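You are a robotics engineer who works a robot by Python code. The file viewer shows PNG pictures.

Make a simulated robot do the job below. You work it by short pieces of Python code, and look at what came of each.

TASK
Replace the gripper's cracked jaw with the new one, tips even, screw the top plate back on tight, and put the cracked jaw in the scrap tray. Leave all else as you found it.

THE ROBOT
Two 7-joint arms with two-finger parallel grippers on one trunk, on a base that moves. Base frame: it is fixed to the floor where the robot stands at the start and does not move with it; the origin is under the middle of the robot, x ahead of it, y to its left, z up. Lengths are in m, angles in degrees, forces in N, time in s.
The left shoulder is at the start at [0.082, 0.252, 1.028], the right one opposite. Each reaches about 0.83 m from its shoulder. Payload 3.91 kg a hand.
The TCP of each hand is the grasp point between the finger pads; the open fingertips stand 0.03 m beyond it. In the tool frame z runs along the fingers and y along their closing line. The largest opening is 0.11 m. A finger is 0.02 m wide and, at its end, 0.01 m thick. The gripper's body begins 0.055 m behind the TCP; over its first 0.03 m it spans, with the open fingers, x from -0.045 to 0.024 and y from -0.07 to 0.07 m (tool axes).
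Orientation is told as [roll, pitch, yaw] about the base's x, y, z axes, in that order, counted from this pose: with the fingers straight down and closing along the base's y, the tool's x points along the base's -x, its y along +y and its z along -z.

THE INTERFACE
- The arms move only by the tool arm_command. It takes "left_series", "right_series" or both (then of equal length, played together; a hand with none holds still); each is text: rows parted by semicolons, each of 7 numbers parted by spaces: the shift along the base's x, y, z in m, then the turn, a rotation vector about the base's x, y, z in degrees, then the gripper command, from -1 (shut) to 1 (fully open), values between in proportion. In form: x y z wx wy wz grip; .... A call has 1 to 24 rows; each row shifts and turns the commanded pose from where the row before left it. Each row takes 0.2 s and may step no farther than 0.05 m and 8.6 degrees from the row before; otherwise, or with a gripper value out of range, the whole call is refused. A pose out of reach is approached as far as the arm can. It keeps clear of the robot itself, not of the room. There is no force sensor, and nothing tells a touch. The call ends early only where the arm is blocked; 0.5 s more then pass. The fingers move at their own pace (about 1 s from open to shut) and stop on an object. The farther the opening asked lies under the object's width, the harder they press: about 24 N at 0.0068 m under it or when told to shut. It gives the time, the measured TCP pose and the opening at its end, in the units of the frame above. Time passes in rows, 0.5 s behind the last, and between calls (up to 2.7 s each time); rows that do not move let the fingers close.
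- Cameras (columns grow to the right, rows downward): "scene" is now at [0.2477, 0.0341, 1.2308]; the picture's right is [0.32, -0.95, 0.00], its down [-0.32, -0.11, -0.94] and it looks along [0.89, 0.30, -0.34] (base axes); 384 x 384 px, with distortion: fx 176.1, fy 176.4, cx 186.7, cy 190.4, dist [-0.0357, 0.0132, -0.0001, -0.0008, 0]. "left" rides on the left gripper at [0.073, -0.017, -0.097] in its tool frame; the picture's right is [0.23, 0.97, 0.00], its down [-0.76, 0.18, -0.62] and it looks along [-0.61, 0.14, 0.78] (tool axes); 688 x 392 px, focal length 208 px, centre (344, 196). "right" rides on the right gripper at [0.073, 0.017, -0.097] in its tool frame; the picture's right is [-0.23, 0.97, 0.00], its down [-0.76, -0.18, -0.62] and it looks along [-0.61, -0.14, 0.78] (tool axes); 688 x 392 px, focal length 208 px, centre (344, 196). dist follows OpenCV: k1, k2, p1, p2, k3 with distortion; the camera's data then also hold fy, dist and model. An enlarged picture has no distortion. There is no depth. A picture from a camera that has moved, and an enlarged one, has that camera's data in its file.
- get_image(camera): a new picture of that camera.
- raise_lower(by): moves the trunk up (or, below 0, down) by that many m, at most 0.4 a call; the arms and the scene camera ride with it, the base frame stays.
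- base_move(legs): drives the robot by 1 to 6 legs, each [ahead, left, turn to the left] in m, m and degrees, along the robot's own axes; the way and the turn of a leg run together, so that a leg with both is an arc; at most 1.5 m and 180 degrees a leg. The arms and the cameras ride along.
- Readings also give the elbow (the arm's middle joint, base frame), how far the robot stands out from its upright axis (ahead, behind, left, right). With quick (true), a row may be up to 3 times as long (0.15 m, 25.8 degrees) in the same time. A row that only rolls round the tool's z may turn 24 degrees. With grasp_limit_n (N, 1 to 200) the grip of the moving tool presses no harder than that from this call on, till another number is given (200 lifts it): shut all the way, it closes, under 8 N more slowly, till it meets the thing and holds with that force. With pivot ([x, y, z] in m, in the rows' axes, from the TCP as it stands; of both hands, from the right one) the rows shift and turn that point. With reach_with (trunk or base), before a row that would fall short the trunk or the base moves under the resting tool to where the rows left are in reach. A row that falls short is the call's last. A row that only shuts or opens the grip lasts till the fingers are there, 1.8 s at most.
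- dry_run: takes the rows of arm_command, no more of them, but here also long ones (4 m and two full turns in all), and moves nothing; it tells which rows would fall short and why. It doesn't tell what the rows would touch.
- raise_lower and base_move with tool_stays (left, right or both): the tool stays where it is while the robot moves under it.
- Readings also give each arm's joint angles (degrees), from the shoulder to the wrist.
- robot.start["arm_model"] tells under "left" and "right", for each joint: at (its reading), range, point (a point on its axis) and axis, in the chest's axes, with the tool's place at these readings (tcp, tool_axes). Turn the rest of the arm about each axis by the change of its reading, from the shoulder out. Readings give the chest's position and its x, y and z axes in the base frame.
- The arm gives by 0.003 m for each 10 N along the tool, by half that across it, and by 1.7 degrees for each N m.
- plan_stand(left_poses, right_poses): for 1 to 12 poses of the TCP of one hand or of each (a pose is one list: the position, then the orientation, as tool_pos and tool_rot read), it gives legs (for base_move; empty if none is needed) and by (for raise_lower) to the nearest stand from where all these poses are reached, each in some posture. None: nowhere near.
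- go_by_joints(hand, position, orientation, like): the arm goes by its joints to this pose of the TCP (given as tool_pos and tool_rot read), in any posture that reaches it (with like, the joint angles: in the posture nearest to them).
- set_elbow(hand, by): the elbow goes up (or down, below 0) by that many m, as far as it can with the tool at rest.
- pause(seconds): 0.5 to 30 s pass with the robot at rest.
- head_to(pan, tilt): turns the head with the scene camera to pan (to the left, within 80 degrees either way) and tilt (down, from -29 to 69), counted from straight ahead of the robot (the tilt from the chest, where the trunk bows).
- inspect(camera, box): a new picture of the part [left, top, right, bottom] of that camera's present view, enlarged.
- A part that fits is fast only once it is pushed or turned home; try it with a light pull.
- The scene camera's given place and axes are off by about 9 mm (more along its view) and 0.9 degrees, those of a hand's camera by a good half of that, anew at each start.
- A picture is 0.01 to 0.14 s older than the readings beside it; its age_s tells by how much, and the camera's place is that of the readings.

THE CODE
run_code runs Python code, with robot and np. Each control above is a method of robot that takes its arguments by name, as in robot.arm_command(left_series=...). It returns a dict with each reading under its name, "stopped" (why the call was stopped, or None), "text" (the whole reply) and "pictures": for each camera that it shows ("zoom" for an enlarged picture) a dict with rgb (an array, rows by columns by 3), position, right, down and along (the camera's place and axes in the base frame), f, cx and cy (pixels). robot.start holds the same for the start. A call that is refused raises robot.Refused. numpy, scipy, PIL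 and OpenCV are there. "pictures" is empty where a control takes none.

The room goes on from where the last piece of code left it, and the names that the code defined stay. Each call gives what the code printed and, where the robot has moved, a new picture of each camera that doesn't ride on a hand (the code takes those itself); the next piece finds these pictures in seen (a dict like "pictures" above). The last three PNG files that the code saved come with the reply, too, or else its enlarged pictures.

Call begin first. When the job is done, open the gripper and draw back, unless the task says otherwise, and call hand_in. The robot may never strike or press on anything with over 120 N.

Request:
begin()

```text
The code runs in /workdir/runs/start0.
clock: 0.0
left_tool_pos: [0.3351, 0.4947, 1.0317]
left_tool_rot: [0.0, 0.0, 0.1]
left_opening: 0.1103
left_joint angles: [62.5, 119.1, -13.4, 113.7, 120.5, -94.9, 14.4]
left_elbow: [0.0319, 0.5465, 1.183]
right_tool_pos: [0.2978, 0.0356, 1.0583]
right_tool_rot: [0.1, -0.2, -0.1]
right_opening: 0.1101
right_joint angles: [146.6, 3.9, -68.3, 108.8, -60.7, 102.9, -67.3]
right_elbow: [0.3853, -0.2494, 1.1634]
trunk travel left (down, up): [-0.289, 0.226]
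robot x, y, heading: [-0.0002, 0.0005, 0.0]
stands out: [0.463, 0.317, 0.62, 0.319]
chest position: [0.066, 0.0, 1.0396]
chest axes: [[0.827, 0.0, -0.5622], [0.0, 1.0, 0.0], [0.5622, 0.0, 0.827]]
head pan, tilt: [18.9, 20.1]
at 0 s; pictures: scene
```

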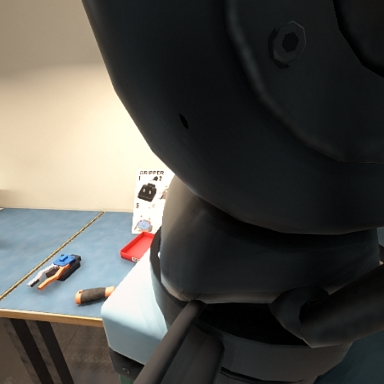

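```python
import numpy as np, cv2
from PIL import Image
print({k:v for k,v in robot.start.items() if k not in('pictures',)})
def save(p,name):
    Image.fromarray(p['rgb']).save(name)
for c in ['left','right']:
    r=robot.get_image(camera=c)
    p=r['pictures'][c]
    print({k:v for k,v in p.items() if k!='rgb'})
    save(p,c+'.png')
```

```text
{'stopped': None, 'text': 'clock: 0.0\nleft_tool_pos: [0.3351, 0.4947, 1.0317]\nleft_tool_rot: [0.0, 0.0, 0.1]\nleft_opening: 0.1103\nleft_joint angles: [62.5, 119.1, -13.4, 113.7, 120.5, -94.9, 14.4]\nleft_elbow: [0.0319, 0.5465, 1.183]\nright_tool_pos: [0.2978, 0.0356, 1.0583]\nright_tool_rot: [0.1, -0.2, -0.1]\nright_opening: 0.1101\nright_joint angles: [146.6, 3.9, -68.3, 108.8, -60.7, 102.9, -67.3]\nright_elbow: [0.3853, -0.2494, 1.1634]\ntrunk travel left (down, up): [-0.289, 0.226]\nrobot x, y, heading: [-0.0002, 0.0005, 0.0]\nstands out: [0.463, 0.317, 0.62, 0.319]\nchest position: [0.066, 0.0, 1.0396]\nchest axes: [[0.827, 0.0, -0.5622], [0.0, 1.0, 0.0], [0.5622, 0.0, 0.827]]\nhead pan, tilt: [18.9, 20.1]', 'clock': 0.0, 'left_tool_pos': [0.3351, 0.4947, 1.0317], 'left_tool_rot': [0.0, 0.0, 0.1], 'left_opening': 0.1103, 'left_joint angles': [62.5, 119.1, -13.4, 113.7, 120.5, -94.9, 14.4], 'left_elbow': [0.0319, 0.5465, 1.183], 'right_tool_pos': [0.2978, 0.0356, 1.0583], 'right_tool_rot': [0.1, -0.2, -0.1], 'right_opening': 0.1101, 'right_joint angles': [146.6, 3.9, -68.3, 108.8, -60.7, 102.9, -67.3], 'right_elbow': [0.3853, -0.2494, 1.1634], 'trunk travel left (down, up)': [-0.289, 0.226], 'robot x, y, heading': [-0.0002, 0.0005, 0.0], 'stands out': [0.463, 0.317, 0.62, 0.319], 'chest position': [0.066, 0.0, 1.0396], 'chest axes': [[0.827, 0.0, -0.5622], [0.0, 1.0, 0.0], [0.5622, 0.0, 0.827]], 'head pan, tilt': [18.9,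 20.1], 'arm_model': {'left': {'at': [62.52, 119.14, -13.44, 113.74, 120.52, -94.93, 14.43], 'range': [[-66.0, 170.0], [-23.0, 147.0], [-147.0, 147.0], [2.0, 144.0], [-164.0, 164.0], [-115.0, 115.0], [-172.0, 172.0]], 'point': [[0.02, 0.182, 0.0], [0.02, 0.252, 0.0], [-0.0231, 0.3392, 0.0224], [-0.1049, 0.5461, 0.0978], [-0.0355, 0.547, 0.1736], [0.1211, 0.4952, 0.3018], [0.152, 0.4952, 0.2563]], 'axis': [[0.0, -1.0, 0.0], [0.4614, 0.0, 0.8872], [0.432, -0.8734, -0.2247], [0.6464, 0.4736, -0.5982], [-0.7496, 0.2481, -0.6136], [-0.2058, -0.9685, -0.1401], [-0.5623, -0.0002, 0.8269]], 'slides': [False, False, False, False, False, False, False], 'tcp': [0.2279, 0.4953, 0.1447], 'tool_axes': [[-0.8269, -0.0002, -0.5623], [-0.0003, 1.0, 0.0001], [0.5623, 0.0002, -0.8269]]}, 'right': {'at': [146.62, 3.87, -68.27, 108.78, -60.73, 102.85, -67.31], 'range': [[-66.0, 170.0], [-23.0, 147.0], [-147.0, 147.0], [2.0, 144.0], [-164.0, 164.0], [-115.0, 115.0], [-172.0, 172.0]], 'point': [[0.02, -0.182, 0.0], [0.02, -0.252, 0.0], [0.0748, -0.2587, 0.0832], [0.1944, -0.2466, 0.285], [0.1644, -0.1512, 0.3086], [0.0732, 0.0366, 0.3032], [0.1042, 0.0368, 0.2577]], 'axis': [[0.0, -1.0, 0.0], [0.8351, 0.0, -0.5501], [0.5489, -0.0674, 0.8332], [-0.7895, -0.3693, 0.4902], [-0.4367, 0.8992, -0.0258], [-0.7622, -0.3851, -0.5203], [0.563, 0.0024, -0.8264]], 'slides': [False, False, False, False, False, False, False], 'tcp': [0.1802, 0.0371, 0.1461], 'tool_axes': [[-0.8264, 0.0006, -0.563], [-0.0008, 1.0, 0.0023], [0.563, 0.0024, -0.8264]]}}}
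{'position': array([0.2632, 0.4784, 1.1269]), 'right': array([-0.2272,  0.9738, -0.    ]), 'down': array([0.7604, 0.1774, 0.6247]), 'along': array([ 0.6084,  0.1419, -0.7809]), 'f': 207.9, 'cx': 344.0, 'cy': 196.0, 'age_s': 0.086}
{'position': array([0.2232, 0.0555, 1.157 ]), 'right': array([0.2289, 0.9735, 0.0029]), 'down': array([ 0.7604, -0.1806,  0.6239]), 'along': array([ 0.6078, -0.1406, -0.7816]), 'f': 207.9, 'cx': 344.0, 'cy': 196.0, 'age_s': 0.102}
at 0 s; pictures: left.png, right.png
```

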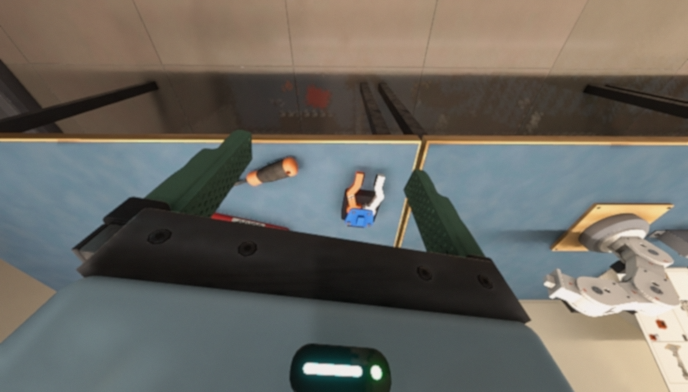

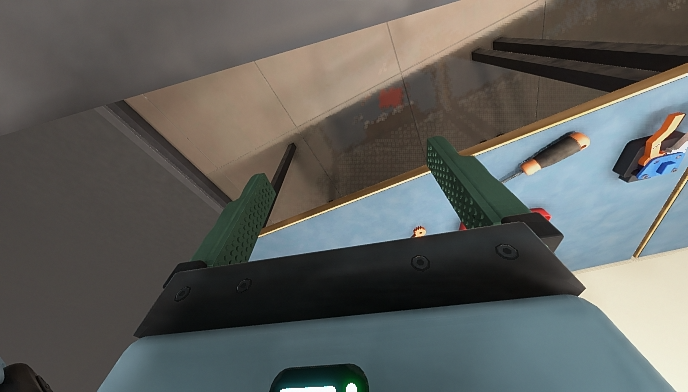

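```python
from scipy.spatial.transform import Rotation as Rot
r=robot.arm_command(right_series=';'.join(['0 -0.04 0 0 0 0 1']*8))
print(r['text'])
r=robot.head_to(pan=15,tilt=30)
print(r['text'])
```

```text
clock: 1.2
left_tool_pos: [0.3353, 0.4964, 1.0323]
left_tool_rot: [0.0, 0.0, 0.1]
left_opening: 0.1103
left_joint angles: [62.6, 119.2, -13.4, 113.7, 120.6, -95.0, 14.4]
left_elbow: [0.0319, 0.5465, 1.183]
right_tool_pos: [0.2982, -0.0153, 1.0597]
right_tool_rot: [0.2, -0.2, -0.1]
right_opening: 0.1101
right_joint angles: [139.7, 9.7, -60.7, 116.5, -60.6, 109.8, -63.9]
right_elbow: [0.3998, -0.2793, 1.1353]
right hand out of reach, approached as far as the arm can: row 2 (row 2: the arm would meet the robot's body; short by 0.027 m and 0.0 degrees)
right joints allow a turn about the tool's z of: [0.0, -50.0]
trunk travel left (down, up): [-0.289, 0.226]
robot x, y, heading: [-0.0002, 0.0006, 0.0]
stands out: [0.474, 0.317, 0.62, 0.355]
chest position: [0.066, 0.0008, 1.0393]
chest axes: [[0.8267, -0.0002, -0.5627], [-0.0001, 1.0, -0.0005], [0.5627, 0.0005, 0.8267]]
head pan, tilt: [18.9, 20.1]
clock: 2.2
left_tool_pos: [0.3356, 0.4959, 1.031]
left_tool_rot: [0.0, 0.0, 0.1]
left_opening: 0.1103
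left_joint angles: [62.5, 119.2, -13.4, 113.7, 120.6, -95.0, 14.4]
left_elbow: [0.0319, 0.5465, 1.183]
right_tool_pos: [0.2983, -0.0158, 1.0598]
right_tool_rot: [0.1, -0.2, -0.1]
right_opening: 0.1101
right_joint angles: [139.8, 9.7, -60.7, 116.4, -60.6, 109.8, -63.9]
right_elbow: [0.3998, -0.2793, 1.1353]
trunk travel left (down, up): [-0.289, 0.226]
robot x, y, heading: [-0.0002, 0.0005, 0.0]
stands out: [0.474, 0.317, 0.62, 0.356]
chest position: [0.0664, 0.0009, 1.0386]
chest axes: [[0.8267, 0.0, -0.5627], [0.0, 1.0, 0.0], [0.5627, 0.0, 0.8267]]
head pan, tilt: [18.9, 20.1]
cut short: leg 1
at 2 s; pictures: scene
```

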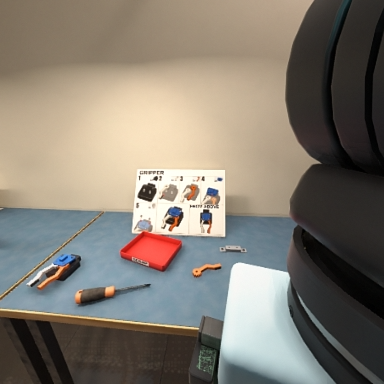

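```python
r=robot.dry_run(right_series='0.06 0 0 0 0 0 1; 0 -0.4 0 0 0 0 1')
print(r['text'])
r=robot.inspect(camera='scene',box=[125,160,235,270]); save(r['pictures']['zoom'],'z1.png')
r=robot.inspect(camera='scene',box=[10,220,110,320]); save(r['pictures']['zoom'],'z2.png')
r=robot.inspect(camera='scene',box=[175,220,265,310]); save(r['pictures']['zoom'],'z3.png')
print({k:v for k,v in r['pictures']['zoom'].items() if k!='rgb'}, r['pictures']['zoom']['rgb'].shape)
```

```text
right hand would fall short: row 2 (row 2: joint 1, 6 at its end (1 is at the shoulder); short by 0.038 m and 0.0 degrees; another posture of the arm reaches the last pose; with reach_with the robot looks for a place from which the rows are in reach)
{'position': array([0.2479, 0.0341, 1.2301]), 'right': array([ 0.324, -0.946,  0.   ]), 'down': array([-0.3244, -0.1111, -0.9394]), 'along': array([ 0.8887,  0.3044, -0.3429]), 'f': 733.9, 'cx': 50.1, 'cy': -123.5, 'age_s': 0.095} (384, 384, 3)
at 2 s; pictures: scene, z1.png, z2.png, z3.png
```

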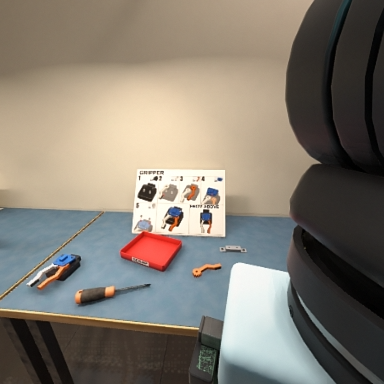

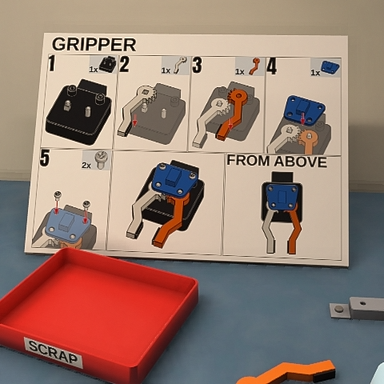

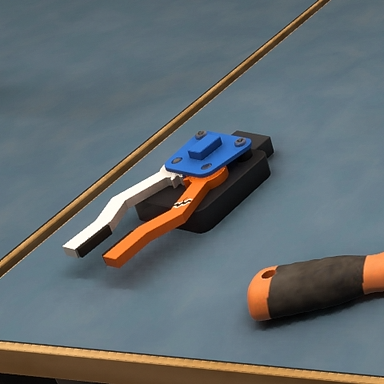

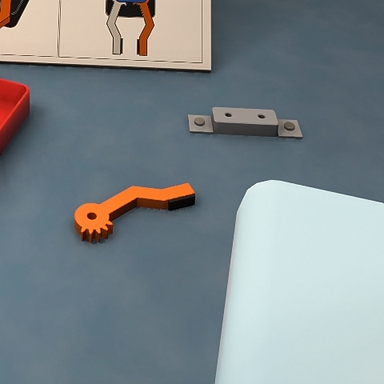

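```python
def zoom(cam,box,name,scale=2):
    r=robot.inspect(camera=cam,box=[float(b) for b in box]); p=r['pictures']['zoom']
    im=Image.fromarray(p['rgb']); 
    if scale!=1: im=im.resize((int(im.width*scale),int(im.height*scale)),Image.BICUBIC)
    im.save(name); return p
zoom('scene',[130,165,185,220],'z1.png')
zoom('scene',[175,165,230,220],'z2.png')
zoom('scene',[130,195,190,245],'z3.png')
```

```text
at 2 s; pictures: z1.png, z2.png, z3.png
```

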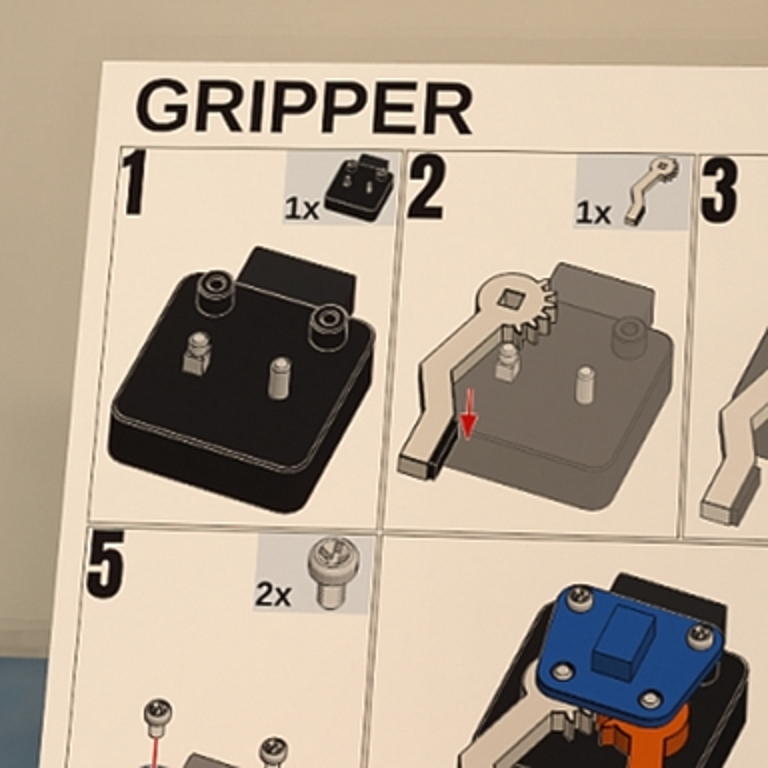

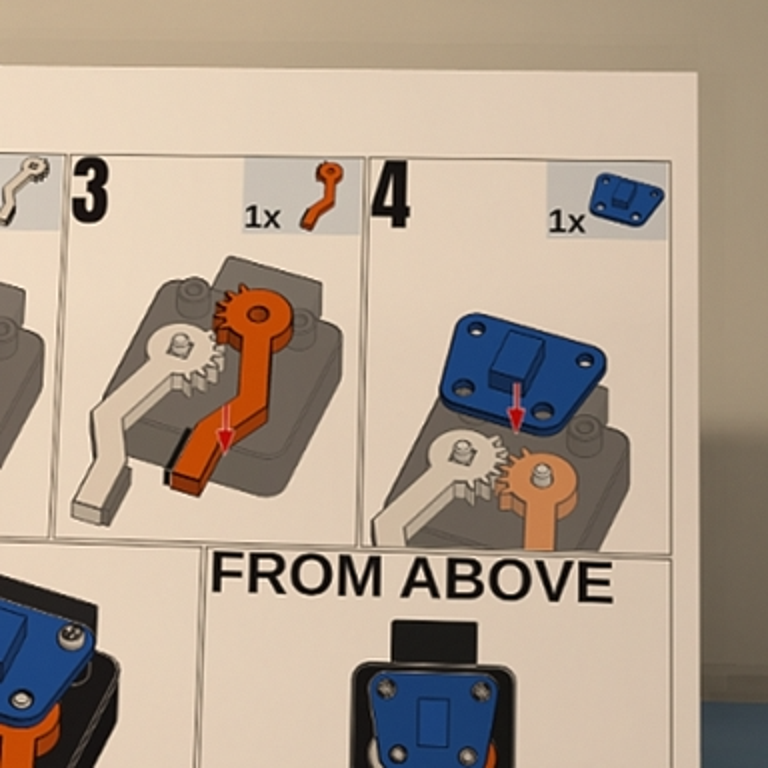

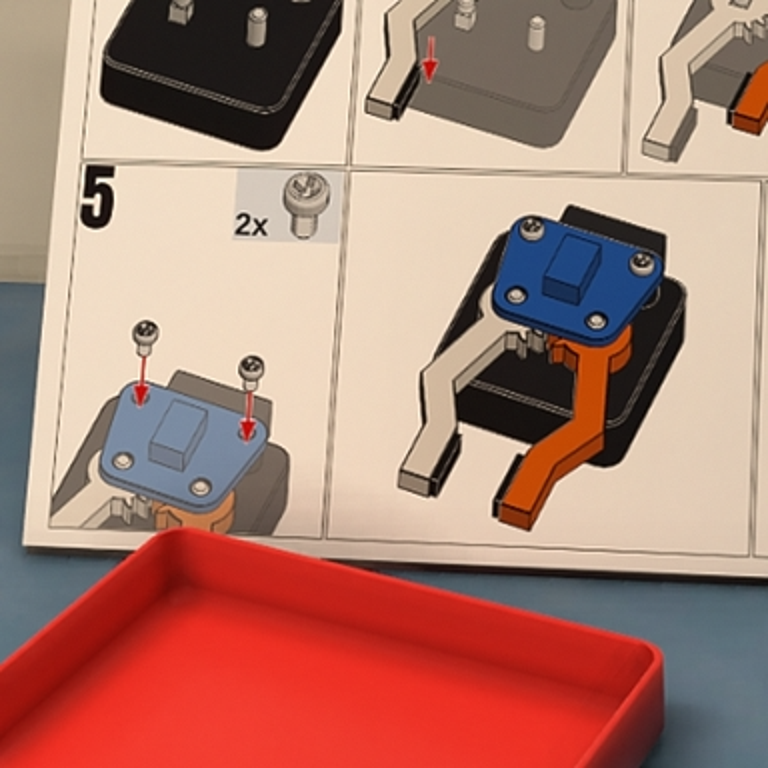

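```python
def ray(p,u,v):
    if 'dist' in p and p.get('dist') is not None:
        K=np.array([[p['f'],0,p['cx']],[0,p.get('fy',p['f']),p['cy']],[0,0,1.]])
        x,y=cv2.undistortPoints(np.array([[[u,v]]],float),K,np.array(p['dist'],float))[0,0]
    else:
        x=(u-p['cx'])/p['f']; y=(v-p['cy'])/p.get('fy',p['f'])
    d=x*np.array(p['right'])+y*np.array(p['down'])+np.array(p['along'])
    return np.array(p['position'],float),d/np.linalg.norm(d)
def tri(rays):
    A=np.zeros((3,3));b=np.zeros(3)
    for o,d in rays:
        M=np.eye(3)-np.outer(d,d);A+=M;b+=M@o
    X=np.linalg.solve(A,b)
    return X,[float(np.linalg.norm(np.cross(X-o,d))) for o,d in rays]
def onz(p,u,v,z):
    o,d=ray(p,u,v); return o+d*(z-o[2])/d[2]
def proj(p,X):
    d=np.array(X)-p['position']; z=d@p['along']
    return np.array([p['cx']+p['f']*(d@p['right'])/z,p['cy']+p.get('fy',p['f'])*(d@p['down'])/z])
np.set_printoptions(precision=4,suppress=True,linewidth=150)
ps=seen['scene']; print({k:v for k,v in ps.items() if k!='rgb'})
pl=robot.get_image(camera='left')['pictures']['left']
print(tri([ray(ps,63,260),ray(pl,361,217)]))
print(tri([ray(ps,77,297),ray(pl,297,165)]))
try:
    r=robot.go_by_joints(hand='right',position=[0.335,-0.45,1.05],orientation=[0,0,0],like=[62.5, 119.1, 13.4, 113.7, -120.5, -94.9, -14.4])
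    print(r['text'])
except robot.Refused as e: print(e)
```

```text
{'position': array([0.2479, 0.0341, 1.2301]), 'right': array([ 0.324, -0.946,  0.   ]), 'down': array([-0.3244, -0.1111, -0.9394]), 'along': array([ 0.8887,  0.3044, -0.3429]), 'f': 176.1, 'cx': 186.7, 'cy': 190.4, 'fy': 176.4, 'dist': array([-0.0357,  0.0132, -0.0001, -0.0008,  0.    ]), 'model': 'radial', 'age_s': 0.095}
(array([0.5589, 0.5847, 0.807 ]), [0.0010077780837165257, 0.0010077780837164766])
(array([0.4795, 0.4374, 0.7843]), [0.001900682738216037, 0.0019006827382161396])
it found no way there; nothing moved
at 2 s; pictures: scene
```

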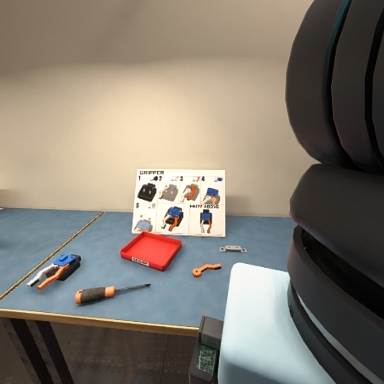

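```python
for n,(u,v) in dict(edgeL=(0,309),edgeR=(199,329),backL=(102,211),backR=(290,217),seam0=(0,299),drv_end=(77,302),drv_tip=(151,285),tray1=(120,256),tray2=(164,270),tray3=(182,247),jaw=(196,273),jawtip=(220,268),holder=(233,251),cardL=(132,234),cardR=(225,237)).items():
    print(n,onz(ps,u,v,0.77))
for s in ['0.1 0 0 0 0 0 1; 0 -0.3 0 0 0 0 1','0.1 0 0 0 0 0 1; 0 -0.3 0 0 0 -60 1','0.05 0 0 0 0 -30 1; 0 -0.3 0 0 0 -30 1','0.05 0 -0.1 0 0 0 1; 0 -0.3 0 0 0 0 1']:
    print(s, robot.dry_run(right_series=s)['text'])
```

```text
edgeL [0.3946 0.6167 0.77  ]
edgeR [0.5222 0.0962 0.77  ]
backL [0.9517 0.7946 0.77  ]
backR [ 1.2239 -0.2259  0.77  ]
seam0 [0.4122 0.6539 0.77  ]
drv_end [0.4775 0.438  0.77  ]
drv_tip [0.5971 0.2705 0.77  ]
tray1 [0.6736 0.447  0.77  ]
tray2 [0.6658 0.2591 0.77  ]
tray3 [0.8008 0.2436 0.77  ]
jaw [0.6886 0.152  0.77  ]
jawtip [0.7366 0.0793 0.77  ]
holder [0.842  0.0447 0.77  ]
cardL [0.8124 0.4908 0.77  ]
cardR [0.9265 0.0871 0.77  ]
0.1 0 0 0 0 0 1; 0 -0.3 0 0 0 0 1 every row is in reach
0.1 0 0 0 0 0 1; 0 -0.3 0 0 0 -60 1 every row is in reach
0.05 0 0 0 0 -30 1; 0 -0.3 0 0 0 -30 1 every row is in reach
0.05 0 -0.1 0 0 0 1; 0 -0.3 0 0 0 0 1 every row is in reach
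at 2 s; pictures: scene
```

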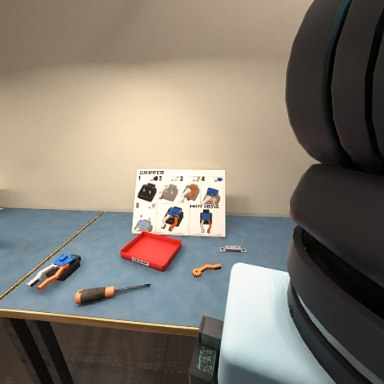

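```python
R0=np.array([[-1,0,0],[0,1,0],[0,0,-1.]])  # columns: tool axes at zero orientation
def rpy2R(rpy): return Rot.from_euler('xyz',rpy,degrees=True).as_matrix()@R0
def R2rpy(R): return Rot.from_matrix(R@R0.T).as_euler('xyz',degrees=True)
S={}
G={'left':1.0,'right':1.0}
def upd(r):
    for k,v in r.items():
        if k not in('pictures','text'): S[k]=v
    return r
def pose(h): return np.array(S[h+'_tool_pos'],float),rpy2R(S[h+'_tool_rot'])
def brief(r,h=None):
    for hh in ([h] if h else ['left','right']):
        print(hh,S[hh+'_tool_pos'],S[hh+'_tool_rot'],'open',S[hh+'_opening'],'q',S[hh+'_joint angles'])
    for l in r['text'].split('\n'):
        if any(w in l for w in('short','block','reach','stopped','bump','touch')): print('  !!',l)
    if r.get('stopped'): print('STOPPED',r['stopped'])
def rows_rel(dp,rv,g,step=0.04,rstep=8.0,n=None):
    dp=np.array(dp,float);rv=np.array(rv,float)
    if n is None: n=max(1,int(np.ceil(np.linalg.norm(dp)/step-1e-9)),int(np.ceil(np.linalg.norm(rv)/rstep-1e-9)))
    return [list(dp/n)+list(rv/n)+[g]]*n
def fmt(rows): return ';'.join(' '.join('%.6f'%x for x in row) for row in rows)
def play(h,rows,verbose=True,**kw):
    for i in range(0,len(rows),24):
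        r=upd(robot.arm_command(**{h+'_series':fmt(rows[i:i+24])},**kw))
        if r.get('stopped') or 'out of reach' in r['text']: break
    G[h]=rows[-1][6]
    if verbose or r.get('stopped') or 'out of reach' in r['text']: brief(r,h)
    return r
def rel(h,dp=(0,0,0),rv=(0,0,0),g=None,step=0.04,rstep=8.0,n=None,verbose=True,**kw):
    return play(h,rows_rel(dp,rv,G[h] if g is None else g,step,rstep,n),verbose,**kw)
def delta(h,p=None,R=None):
    p0,Rc=pose(h)
    dp=np.zeros(3) if p is None else np.array(p,float)-p0
    if R is None: rv=np.zeros(3)
    else:
        R=np.array(R,float)
        if R.shape==(3,): R=rpy2R(R)
        rv=Rot.from_matrix(R@Rc.T).as_rotvec(degrees=True)
    return dp,rv
def goto(h,p=None,R=None,g=None,step=0.04,rstep=8.0,verbose=True,**kw):
    dp,rv=delta(h,p,R)
    return rel(h,dp,rv,g,step,rstep,verbose=verbose,**kw)
def dry(h,p=None,R=None):
    dp,rv=delta(h,p,R)
    return robot.dry_run(**{h+'_series':fmt(rows_rel(dp,rv,G[h],0.1,30))})['text']
def img(c,name=None):
    p=robot.get_image(camera=c)['pictures'][c]
    if name: save(p,name)
    return p
upd(robot.pause(seconds=0.5))
rel('right',[0.1,0,0]); r=rel('right',[0,-0.3,0])
r=upd(robot.head_to(pan=25,tilt=20)); print(r['text'])
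```

```text
right [0.3977, -0.0168, 1.0586] [0.1, -0.1, -0.1] open 0.1101 q [146.6, 15.4, -76.2, 101.9, -63.9, 103.6, -87.7]
right [0.3966, -0.3164, 1.059] [0.3, -0.1, 0.0] open 0.1101 q [147.6, 64.0, -75.9, 116.4, -62.9, 115.4, -120.0]
clock: 7.0
left_tool_pos: [0.3356, 0.4959, 1.031]
left_tool_rot: [0.0, 0.0, 0.1]
left_opening: 0.1103
left_joint angles: [62.5, 119.1, -13.5, 113.8, 120.4, -94.9, 14.5]
left_elbow: [0.0331, 0.546, 1.1797]
right_tool_pos: [0.396, -0.3151, 1.059]
right_tool_rot: [0.1, -0.1, 0.1]
right_opening: 0.1101
right_joint angles: [147.6, 63.9, -75.9, 116.5, -62.9, 115.4, -119.8]
right_elbow: [0.2395, -0.5377, 1.1011]
trunk travel left (down, up): [-0.289, 0.226]
robot x, y, heading: [-0.0002, 0.0005, 0.0]
stands out: [0.447, 0.317, 0.62, 0.61]
chest position: [0.0653, 0.0, 1.0406]
chest axes: [[0.8274, 0.0, -0.5616], [0.0, 1.0, 0.0], [0.5616, 0.0, 0.8274]]
head pan, tilt: [24.9, 20.1]
at 7 s; pictures: scene
```

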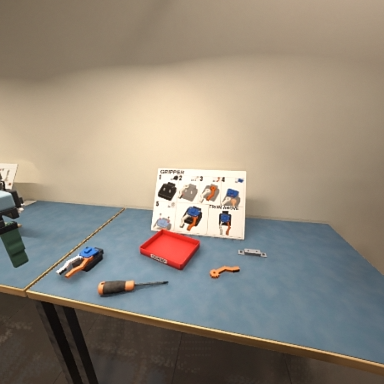

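```python
goto('left',[0.52,0.58,0.95],[0,0,14])
goto('left',[0.53,0.585,0.88],[0,0,14])
p=img('left','left.png')
uv=proj(p,[0.545,0.585,0.80]);print(uv)
pz=zoom('left',[uv[0]-100,uv[1]-80,uv[0]+100,uv[1]+60],'z1.png',1)
print(pz['rgb'].shape,pz['f'])
```

```text
left [0.5202, 0.5789, 0.9487] [-0.1, 0.1, 13.9] open 0.1103 q [-1.1, 124.9, 17.7, 70.2, 124.5, -80.4, 7.3]
left [0.5303, 0.5854, 0.8807] [-0.1, 0.1, 13.9] open 0.1103 q [-10.2, 123.7, 19.2, 69.6, 124.0, -72.8, 6.6]
[337.2354 152.1447]
(392, 688, 3) 582.2
at 10 s; pictures: scene, left.png, z1.png
```

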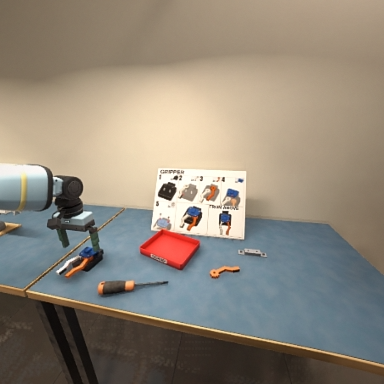

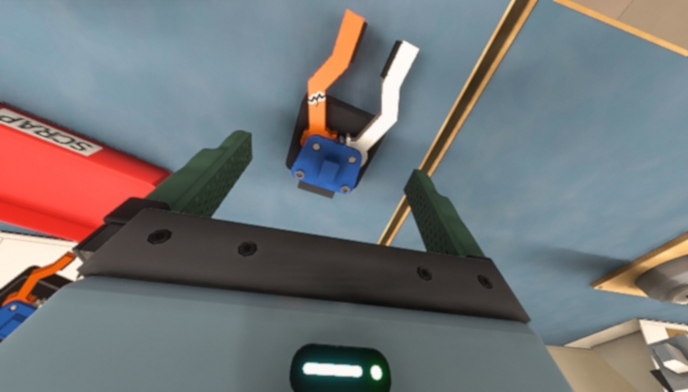

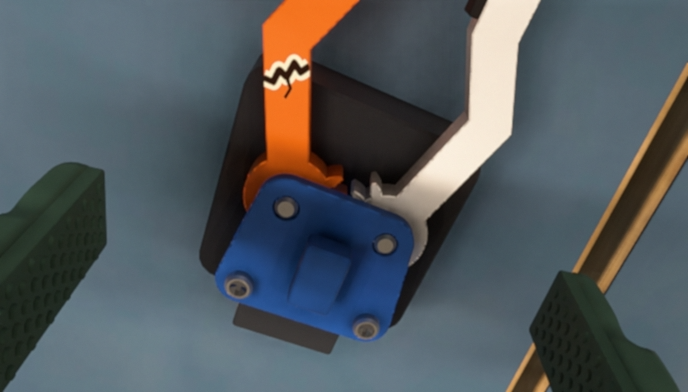

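```python
def camtool(p,h):
    t,R=pose(h)
    return R.T@(p['position']-t), R.T@np.array([p['right'],p['down'],p['along']]).T
print(camtool(p,'left'))
goto('left',[0.50,0.55,1.0],[0,0,14])
p=img('left');print(camtool(p,'left'))
goto('left',[0.43,0.33,1.03],[0,0,0])
p=img('left');print(camtool(p,'left'))
r=upd(robot.head_to(pan=70,tilt=45)); print(r['text']); save(img('scene'),'a.png')
r=upd(robot.head_to(pan=20,tilt=65)); print(r['text']); save(img('scene'),'b.png')
```

```text
(array([ 0.0737, -0.018 , -0.0961]), array([[ 0.2278, -0.7609, -0.6076],
       [ 0.9737,  0.1775,  0.1428],
       [-0.0007, -0.6241,  0.7813]]))
left [0.4992, 0.5499, 1.0001] [-0.1, -0.1, 13.8] open 0.1103 q [9.7, 125.5, 15.8, 77.4, 124.0, -85.3, 12.6]
(array([ 0.0723, -0.0185, -0.0972]), array([[ 0.2294, -0.7592, -0.6092],
       [ 0.9733,  0.1774,  0.1454],
       [-0.0022, -0.6263,  0.7796]]))
left [0.4314, 0.3305, 1.0306] [0.5, 0.0, 0.0] open 0.1103 q [20.0, 133.2, 26.6, 112.7, 130.8, -80.7, 35.2]
(array([ 0.0741, -0.0179, -0.096 ]), array([[ 0.2284, -0.7607, -0.6076],
       [ 0.9735,  0.1793,  0.1416],
       [ 0.0013, -0.624 ,  0.7815]]))
clock: 14.2
left_tool_pos: [0.4311, 0.3307, 1.0306]
left_tool_rot: [0.4, -0.2, 0.4]
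left_opening: 0.1103
left_joint angles: [20.1, 133.1, 26.6, 112.8, 130.8, -80.7, 35.3]
left_elbow: [0.166, 0.4857, 1.2525]
right_tool_pos: [0.3962, -0.3152, 1.0589]
right_tool_rot: [0.1, -0.1, 0.1]
right_opening: 0.1101
right_joint angles: [147.7, 63.8, -75.9, 116.3, -62.8, 115.6, -119.8]
right_elbow: [0.2396, -0.5384, 1.1034]
trunk travel left (down, up): [-0.289, 0.226]
robot x, y, heading: [-0.0002, 0.0005, 0.0]
stands out: [0.482, 0.317, 0.567, 0.61]
chest position: [0.0653, 0.0004, 1.0385]
chest axes: [[0.8268, 0.0, -0.5625], [0.0, 1.0, 0.0], [0.5625, 0.0, 0.8268]]
head pan, tilt: [70.0, 44.9]
clock: 15.8
left_tool_pos: [0.4311, 0.3307, 1.0306]
left_tool_rot: [0.4, -0.2, 0.4]
left_opening: 0.1103
left_joint angles: [20.1, 133.1, 26.6, 112.8, 130.8, -80.7, 35.3]
left_elbow: [0.166, 0.4857, 1.2525]
right_tool_pos: [0.3962, -0.3152, 1.0589]
right_tool_rot: [0.1, -0.1, 0.1]
right_opening: 0.1101
right_joint angles: [147.7, 63.8, -75.9, 116.3, -62.8, 115.6, -119.8]
right_elbow: [0.2396, -0.5384, 1.1034]
trunk travel left (down, up): [-0.289, 0.226]
robot x, y, heading: [-0.0002, 0.0005, 0.0]
stands out: [0.482, 0.317, 0.567, 0.61]
chest position: [0.0653, 0.0004, 1.0385]
chest axes: [[0.8268, 0.0, -0.5625], [0.0, 1.0, 0.0], [0.5625, 0.0, 0.8268]]
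head pan, tilt: [19.9, 64.9]
at 16 s; pictures: scene, a.png, b.png
```

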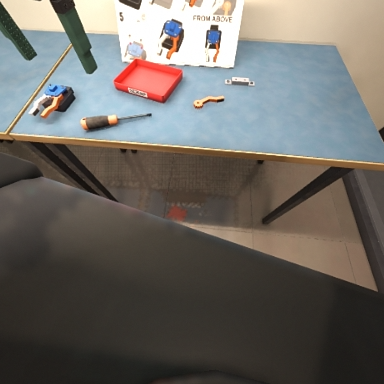

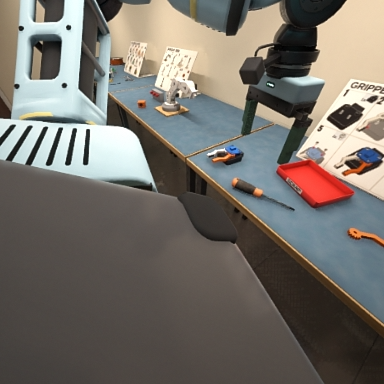

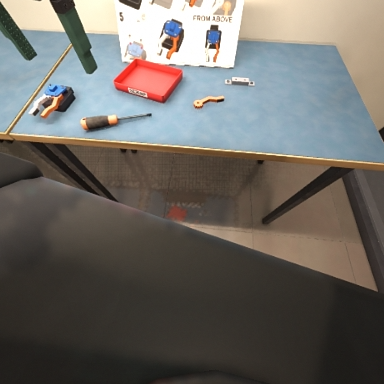

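```python
r=upd(robot.base_move(legs=[[0,0,13.8],[0.0,0.31,0],[0.16,0,0]])); print(r['text'])
r=upd(robot.head_to(pan=0,tilt=45))
```

```text
clock: 21.3
left_tool_pos: [0.4233, 0.7606, 1.03]
left_tool_rot: [0.4, 0.1, 13.9]
left_opening: 0.1103
left_joint angles: [20.1, 133.1, 26.6, 112.8, 130.8, -80.6, 35.3]
left_elbow: [0.1302, 0.8503, 1.2512]
right_tool_pos: [0.5428, 0.1247, 1.0583]
right_tool_rot: [0.1, 0.0, 13.6]
right_opening: 0.1101
right_joint angles: [147.7, 63.8, -75.9, 116.3, -62.8, 115.6, -119.8]
right_elbow: [0.4407, -0.1294, 1.103]
trunk travel left (down, up): [-0.288, 0.226]
robot x, y, heading: [0.0824, 0.3369, 13.8]
stands out: [0.483, 0.317, 0.567, 0.61]
chest position: [0.147, 0.3538, 1.0394]
chest axes: [[0.8033, 0.1946, -0.5629], [-0.2354, 0.9719, 0.0], [0.5471, 0.1325, 0.8265]]
head pan, tilt: [19.9, 65.0]
at 22 s; pictures: scene
```

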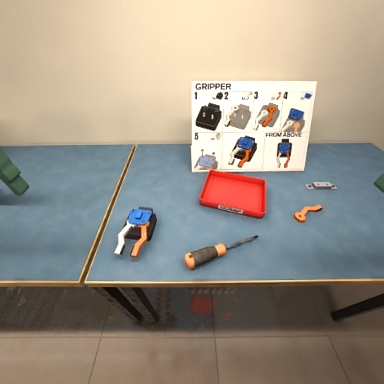

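```python
ps=img('scene'); print({k:v for k,v in ps.items() if k!='rgb'})
zs1=zoom('scene',[104,198,168,262],'z1.png')
zs2=zoom('scene',[180,215,264,290],'z2.png')
zs3=zoom('scene',[282,168,346,232],'z3.png')
```

```text
{'position': array([0.3149, 0.3944, 1.1871]), 'right': array([ 0.2356, -0.9719,  0.    ]), 'down': array([-0.6874, -0.1666, -0.7069]), 'along': array([ 0.687 ,  0.1665, -0.7073]), 'f': 176.1, 'cx': 186.7, 'cy': 190.4, 'fy': 176.4, 'dist': array([-0.0357,  0.0132, -0.0001, -0.0008,  0.    ]), 'model': 'radial', 'age_s': 0.109}
at 22 s; pictures: z1.png, z2.png, z3.png
```

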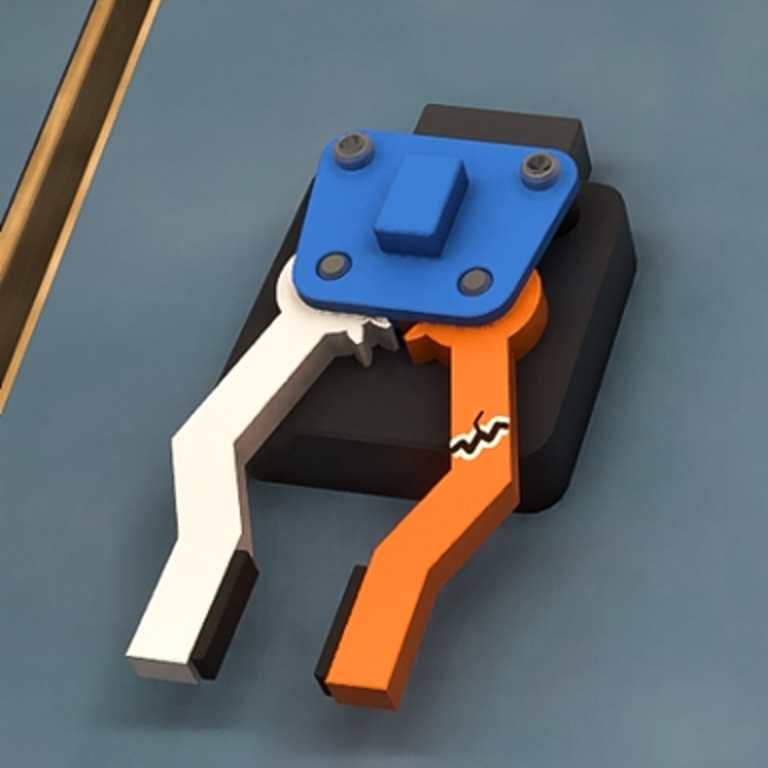

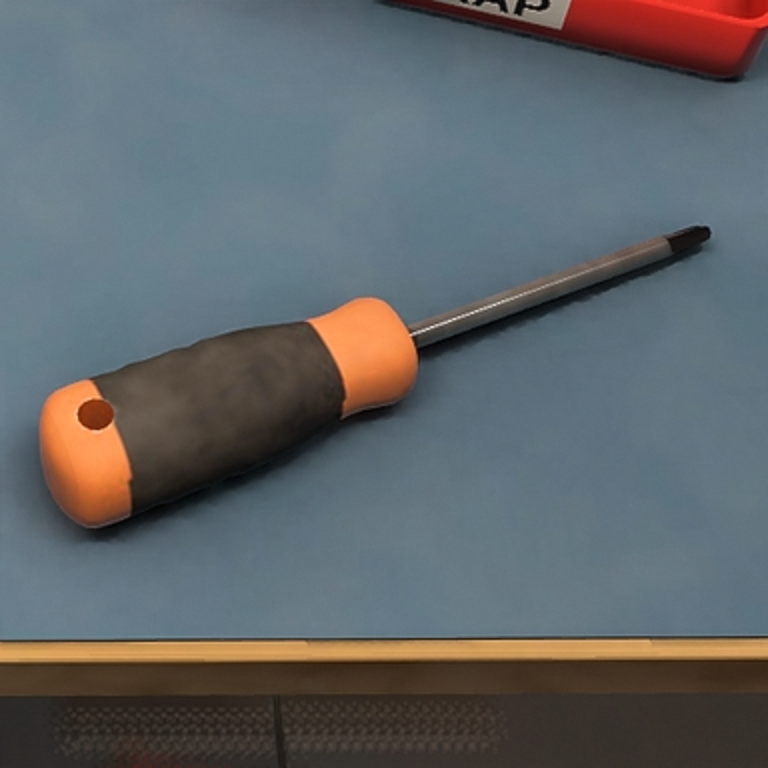

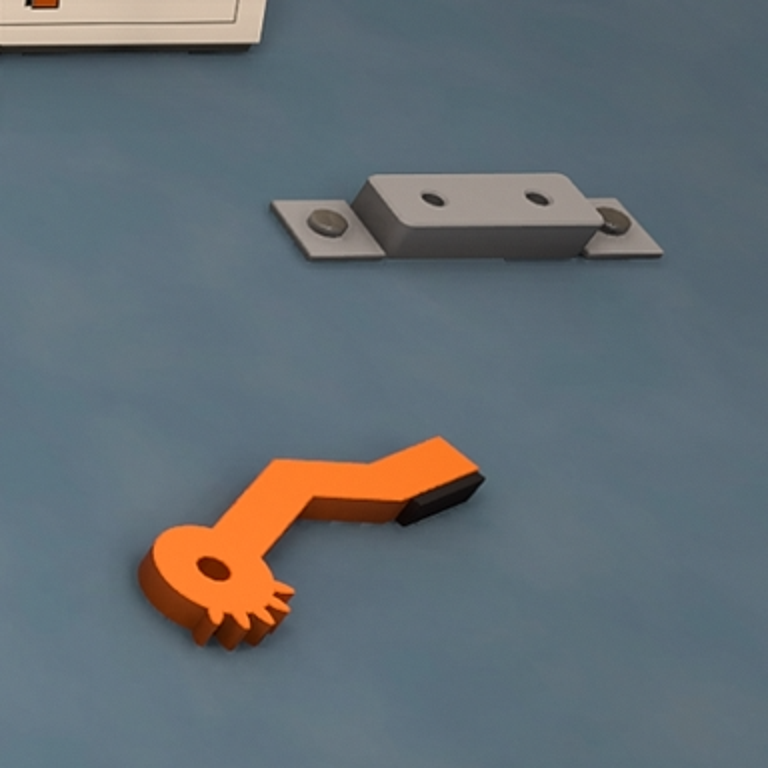

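```python
def topview(p,c,z,half=0.04,res=0.0001,ang=0):
    n=int(round(2*half/res)); a=np.radians(ang)
    ex=np.array([np.cos(a),np.sin(a),0]); ey=np.array([-np.sin(a),np.cos(a),0])
    # image up = ex, image left = ey
    jj,ii=np.meshgrid(np.arange(n),np.arange(n))
    X=np.array([c[0],c[1],z])+((n/2-ii)*res)[...,None]*ex+((n/2-jj)*res)[...,None]*ey
    d=X-p['position']; zz=d@p['along']
    u=p['cx']+p['f']*(d@p['right'])/zz; v=p['cy']+p['f']*(d@p['down'])/zz
    im=cv2.remap(p['rgb'],u.astype(np.float32),v.astype(np.float32),cv2.INTER_CUBIC)
    def back(j,i): return np.array([c[0],c[1],z])+(n/2-i)*res*ex+(n/2-j)*res*ey
    return im,back
def zoomat(cam,X,size=0.04,name=None,p=None,scale=1):
    if p is None: p=img(cam)
    uv=proj(p,X); dist=(np.array(X)-p['position'])@p['along']; hw=p['f']*size/dist
    H,W=p['rgb'].shape[:2]
    hx=hw*W/H; 
    l=np.clip(uv[0]-hx,0,W-2*hx); t=np.clip(uv[1]-hw,0,H-2*hw)
    r=robot.inspect(camera=cam,box=[float(l),float(t),float(l+2*hx),float(t+2*hw)]); z=r['pictures']['zoom']
    if name:
        im=Image.fromarray(z['rgb'])
        if scale!=1: im=im.resize((int(im.width*scale),int(im.height*scale)),Image.BICUBIC)
        im.save(name)
    return z
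A0=np.array([0.559,0.585,0.807])
goto('left',[0.52,0.62,0.95],[0,0,14])
goto('left',[0.57,0.585,0.88],[0,0,14])
z=zoomat('left',A0,0.032,'z1.png')
im,back=topview(z,A0,0.807); Image.fromarray(im).save('t.png')
print(tri([ray(zs1,333/2,265/2),ray(z,*proj(z,A0))]))
```

```text
left [0.5207, 0.6195, 0.9492] [0.1, 0.0, 14.0] open 0.1103 q [-19.4, 144.4, 63.1, 106.3, 116.9, -79.0, 61.5]
left [0.5569, 0.5965, 0.8947] [0.0, -0.3, 14.2] open 0.1103 q [-45.3, 146.8, 85.8, 100.3, 98.7, -89.9, 67.2]
  !! left hand out of reach, approached as far as the arm can: row 3 (row 3: joint 2 at its end (1 is at the shoulder); short by 0.022 m and 0.0 degrees)
(array([0.5442, 0.5875, 0.8213]), [0.010024372470509583, 0.010024372470509475])
at 25 s; pictures: scene, z1.png, t.png
```

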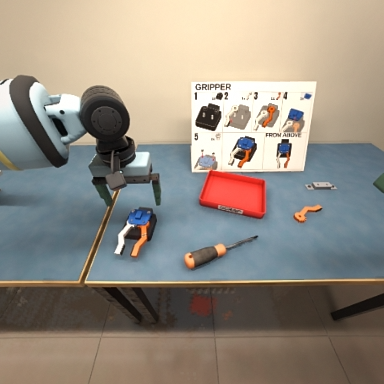

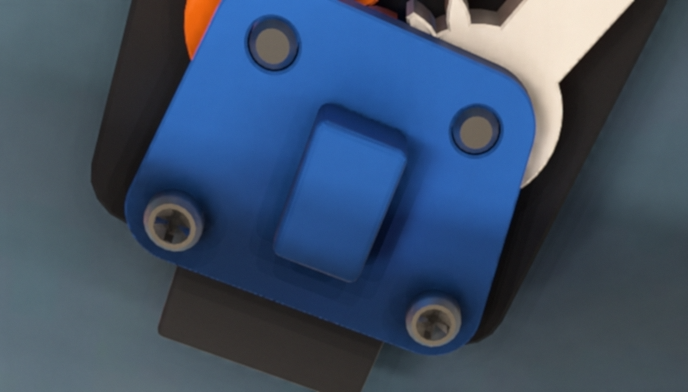

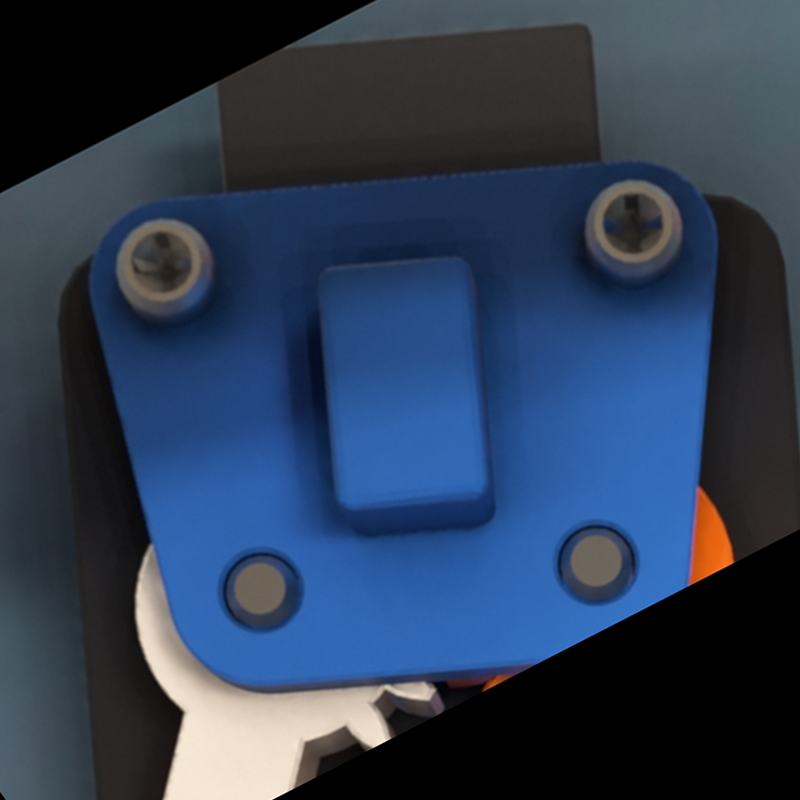

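```python
from scipy.optimize import least_squares
AM=robot.start['arm_model']
def fk_chest(h,q):
    m=AM[h]; R=np.eye(3); t=np.zeros(3); pts=[]
    for i in range(7):
        a=np.array(m['axis'][i]);a=a/np.linalg.norm(a); pt=np.array(m['point'][i])
        pts.append(R@pt+t)
        Ri=Rot.from_rotvec(a*np.radians(q[i]-m['at'][i])).as_matrix()
        t=t+R@(pt-Ri@pt); R=R@Ri
    return R@np.array(m['tcp'])+t, R@np.array(m['tool_axes']).T, np.array(pts)
def chest():
    return np.array(S['chest position']), np.array(S['chest axes']).T
def fk(h,q,ch=None):
    c,C=ch or chest(); p,R,pts=fk_chest(h,q); return c+C@p, C@R, c+pts@C.T
for h in['left','right']:
    p,R,pts=fk(h,S[h+'_joint angles']); print(p,R2rpy(R),S[h+'_tool_pos'],S[h+'_tool_rot'],pts[3],S[h+'_elbow'])
def ik(h,p,R,q0,ch=None,w=0.0):
    R=np.array(R,float)
    if R.shape==(3,): R=rpy2R(R)
    rg=np.array(AM[h]['range']); mid=rg.mean(1); hw=(rg[:,1]-rg[:,0])/2
    def f(q):
        pp,RR,_=fk(h,q,ch)
        return np.r_[(pp-p)*1000,Rot.from_matrix(RR@R.T).as_rotvec(degrees=True)*3,w*((q-mid)/hw)**3]
    s=least_squares(f,np.clip(q0,rg[:,0]+.1,rg[:,1]-.1),bounds=(rg[:,0],rg[:,1]),max_nfev=60)
    return s.x,np.linalg.norm(s.fun[:6])
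def iks(h,p,R,n=14,ch=None):
    rg=np.array(AM[h]['range']); out=[]; rs=np.random.RandomState(0)
    for k in range(n):
        q,e=ik(h,p,R,rg[:,0]+rs.rand(7)*(rg[:,1]-rg[:,0]),ch,w=1.0)
        if e<1 and not any(np.abs(q-o).max()<8 for o in out): out.append(q)
    for q in out:
        print(np.round(q),'margin',np.round(np.minimum(q-rg[:,0],rg[:,1]-q).min()),'elbow',fk(h,q,ch)[2][3])
    return out
print('left at assembly'); iks('left',[0.56,0.585,0.82],[0,0,4])
print('right driver at assembly'); iks('right',[0.575,0.585,0.98],[0,0,60])
print('right driver at holder'); iks('right',[0.84,0.045,0.96],[0,0,0])
```

```text
[0.5573 0.596  0.896 ] [ 0.009  -0.2748 14.0345] [0.5569, 0.5965, 0.8947] [0.0, -0.3, 14.2] [0.3486 0.8238 1.0812] [0.3488, 0.8209, 1.08]
[0.5423 0.1247 1.0606] [ 0.1902 -0.2121 13.5113] [0.5418, 0.123, 1.0595] [0.1, -0.1, 13.6] [ 0.4403 -0.1287  1.1052] [0.4397, -0.1291, 1.1039]
left at assembly
[ 123.   32.  -92.  100.  -91.   88. -121.] margin 27.0 elbow [0.3585 0.8185 1.0222]
[125.  32. -94. 100.  90. -86.  59.] margin 29.0 elbow [0.3588 0.8182 1.0296]
right driver at assembly
[ 141.  -14.  -89.   50.  -75.   98. -161.] margin 9.0 elbow [0.4884 0.2929 1.1207]
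[140. -15. -88.  50. 103. -98.  19.] margin 8.0 elbow [0.489  0.2933 1.118 ]
right driver at holder
[ -38.  147.   66.   31.  -70.   96. -171.] margin 0.0 elbow [0.5348 0.0252 1.1084]
[138.   5.  98.  31.  75.  97. 158.] margin 14.0 elbow [0.5474 0.1315 1.1036]
[ 137.   34.  -95.   31.  -87.  100. -170.] margin 2.0 elbow [0.5376 0.0225 1.0924]
[ 135.   34.  -88.   30.   88. -102.   10.] margin 13.0 elbow [0.5388 0.023  1.0869]
[ 135.    5.   87.   30.  -94. -100.  -22.] margin 15.0 elbow [0.5497 0.1322 1.0926]
at 25 s; pictures: none, as the robot has not moved
```

```python
goto('left',[0.52,0.66,1.0],[0,0,14])
q,e=ik('left',np.array([0.53,0.70,1.02]),[0,0,14],[125,32,-94,100,90,-86,59],w=1);print(q,e)
try:
    r=upd(robot.go_by_joints(hand='left',position=[0.53,0.70,1.02],orientation=[0,0,14],like=[float(x) for x in q])); print(r['text'])
except robot.Refused as e: print(e)
```

```text
left [0.5222, 0.6582, 1.001] [-0.3, -0.1, 14.0] open 0.1103 q [-34.0, 137.3, 89.6, 101.5, 108.8, -100.4, 60.8]
[ 146.2486   44.9732  -88.8725   95.9096  107.5831 -104.6879   53.7681] 0.0054291798972887296
clock: 33.9
left_tool_pos: [0.5308, 0.7003, 1.0195]
left_tool_rot: [-0.1, 0.1, 13.8]
left_opening: 0.1103
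left_joint angles: [149.8, 44.8, -94.4, 95.8, 109.7, -101.7, 52.5]
left_elbow: [0.2798, 0.866, 1.1392]
right_tool_pos: [0.5416, 0.1248, 1.0594]
right_tool_rot: [0.1, -0.1, 13.6]
right_opening: 0.1101
right_joint angles: [147.3, 63.8, -75.6, 116.4, -63.0, 115.6, -119.8]
right_elbow: [0.4413, -0.128, 1.1028]
trunk travel left (down, up): [-0.288, 0.226]
robot x, y, heading: [0.0828, 0.337, 13.8]
stands out: [0.572, 0.317, 0.535, 0.61]
chest position: [0.1477, 0.3533, 1.0391]
chest axes: [[0.8041, 0.1948, -0.5617], [-0.2354, 0.9719, 0.0001], [0.546, 0.1322, 0.8273]]
head pan, tilt: [0.0, 45.0]
at 34 s; pictures: scene
```

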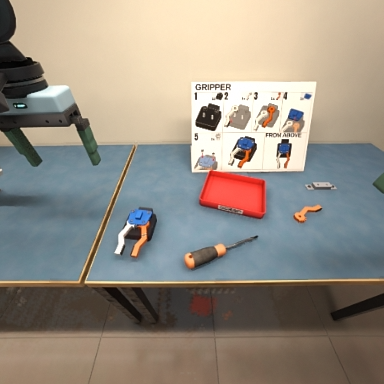

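```python
CAL={'left':[],'right':[]}
def grab(h,X,size=0.04):
    upd(robot.pause(seconds=0.5))
    z=zoomat(h,X,size)
    return dict(z=z,pos=np.array(S[h+'_tool_pos']),rot=np.array(S[h+'_tool_rot']),q=np.array(S[h+'_joint angles']),ch=chest())
for (dx,dy,zz,rpy) in [(0,0,0.93,[0,0,10]),(0,0,0.87,[0,0,10]),(0,0,0.87,[0,0,-35]),(0,0,0.87,[0,0,-80]),(0,0,0.87,[0,0,50]),(0,0,0.87,[0,0,95]),(0,0.06,0.89,[0,0,10]),(0.05,-0.05,0.89,[0,0,10]),(-0.06,0,0.89,[0,-30,10]),(0,0.04,0.89,[-30,0,0]),(0,-0.03,0.90,[20,0,10]),(0.0,0,0.90,[0,15,10])]:
    r=goto('left',[A0[0]+dx,A0[1]+dy,zz],rpy)
    CAL['left'].append(grab('left',A0,0.04))
def sheet(ims,name,cols=3,scale=1.0):
    ims=[cv2.resize(i,None,fx=scale,fy=scale,interpolation=cv2.INTER_AREA if scale<1 else cv2.INTER_CUBIC) for i in ims]
    H=max(i.shape[0] for i in ims);W=max(i.shape[1] for i in ims); rows=(len(ims)+cols-1)//cols
    out=np.zeros((H*rows,W*cols,3),np.uint8)
    for k,i in enumerate(ims): out[(k//cols)*H:(k//cols)*H+i.shape[0],(k%cols)*W:(k%cols)*W+i.shape[1]]=i
    Image.fromarray(out).save(name)
sheet([topview(c['z'],A0,0.807,0.04,0.0002)[0] for c in CAL['left']],'s.png',4,0.8)
```

```text
left [0.5572, 0.5853, 0.9292] [0.4, 0.0, 10.5] open 0.1103 q [140.0, 31.0, -96.2, 98.6, 103.7, -90.5, 63.7]
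left [0.56, 0.5865, 0.8698] [-0.2, 0.0, 9.9] open 0.1103 q [133.9, 31.6, -98.2, 100.1, 97.8, -85.4, 63.9]
left [0.5591, 0.5834, 0.8694] [-0.1, 0.0, -35.3] open 0.1103 q [131.7, 31.4, -96.2, 99.8, 96.4, -86.9, 19.0]
left [0.5595, 0.5852, 0.8711] [0.1, -0.1, -80.1] open 0.1103 q [133.1, 31.7, -96.1, 100.1, 97.3, -87.2, -25.8]
left [0.5614, 0.5847, 0.8699] [0.0, 0.1, 50.0] open 0.1103 q [135.1, 31.2, -100.1, 99.8, 98.9, -84.2, 103.7]
left [0.5571, 0.5853, 0.8692] [-0.1, 0.0, 95.2] open 0.1103 q [138.7, 31.1, -104.0, 100.7, 101.1, -81.4, 148.9]
left [0.5587, 0.6448, 0.8901] [-0.1, -0.2, 9.6] open 0.1103 q [134.8, 38.9, -97.8, 99.7, 98.2, -87.7, 56.1]
left [0.6087, 0.5355, 0.8897] [0.2, 0.1, 9.9] open 0.1103 q [132.2, 19.1, -94.9, 84.7, 98.1, -88.9, 61.4]
left [0.4987, 0.5842, 0.8922] [-0.4, -30.0, 10.1] open 0.1103 q [135.8, 42.3, -99.2, 134.1, 65.6, -82.3, 91.1]
left [0.5603, 0.6251, 0.8889] [-29.8, 0.1, -0.1] open 0.1103 q [123.7, 46.6, -87.6, 96.0, 115.1, -75.3, 33.1]
left [0.5581, 0.5559, 0.9006] [19.7, 0.1, 10.4] open 0.1103 q [139.0, 16.9, -102.2, 93.6, 97.7, -100.3, 70.7]
left [0.5594, 0.5841, 0.8981] [-0.2, 15.0, 9.6] open 0.1103 q [132.2, 26.7, -94.5, 86.6, 110.0, -98.1, 56.5]
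at 60 s; pictures: scene, s.png
```

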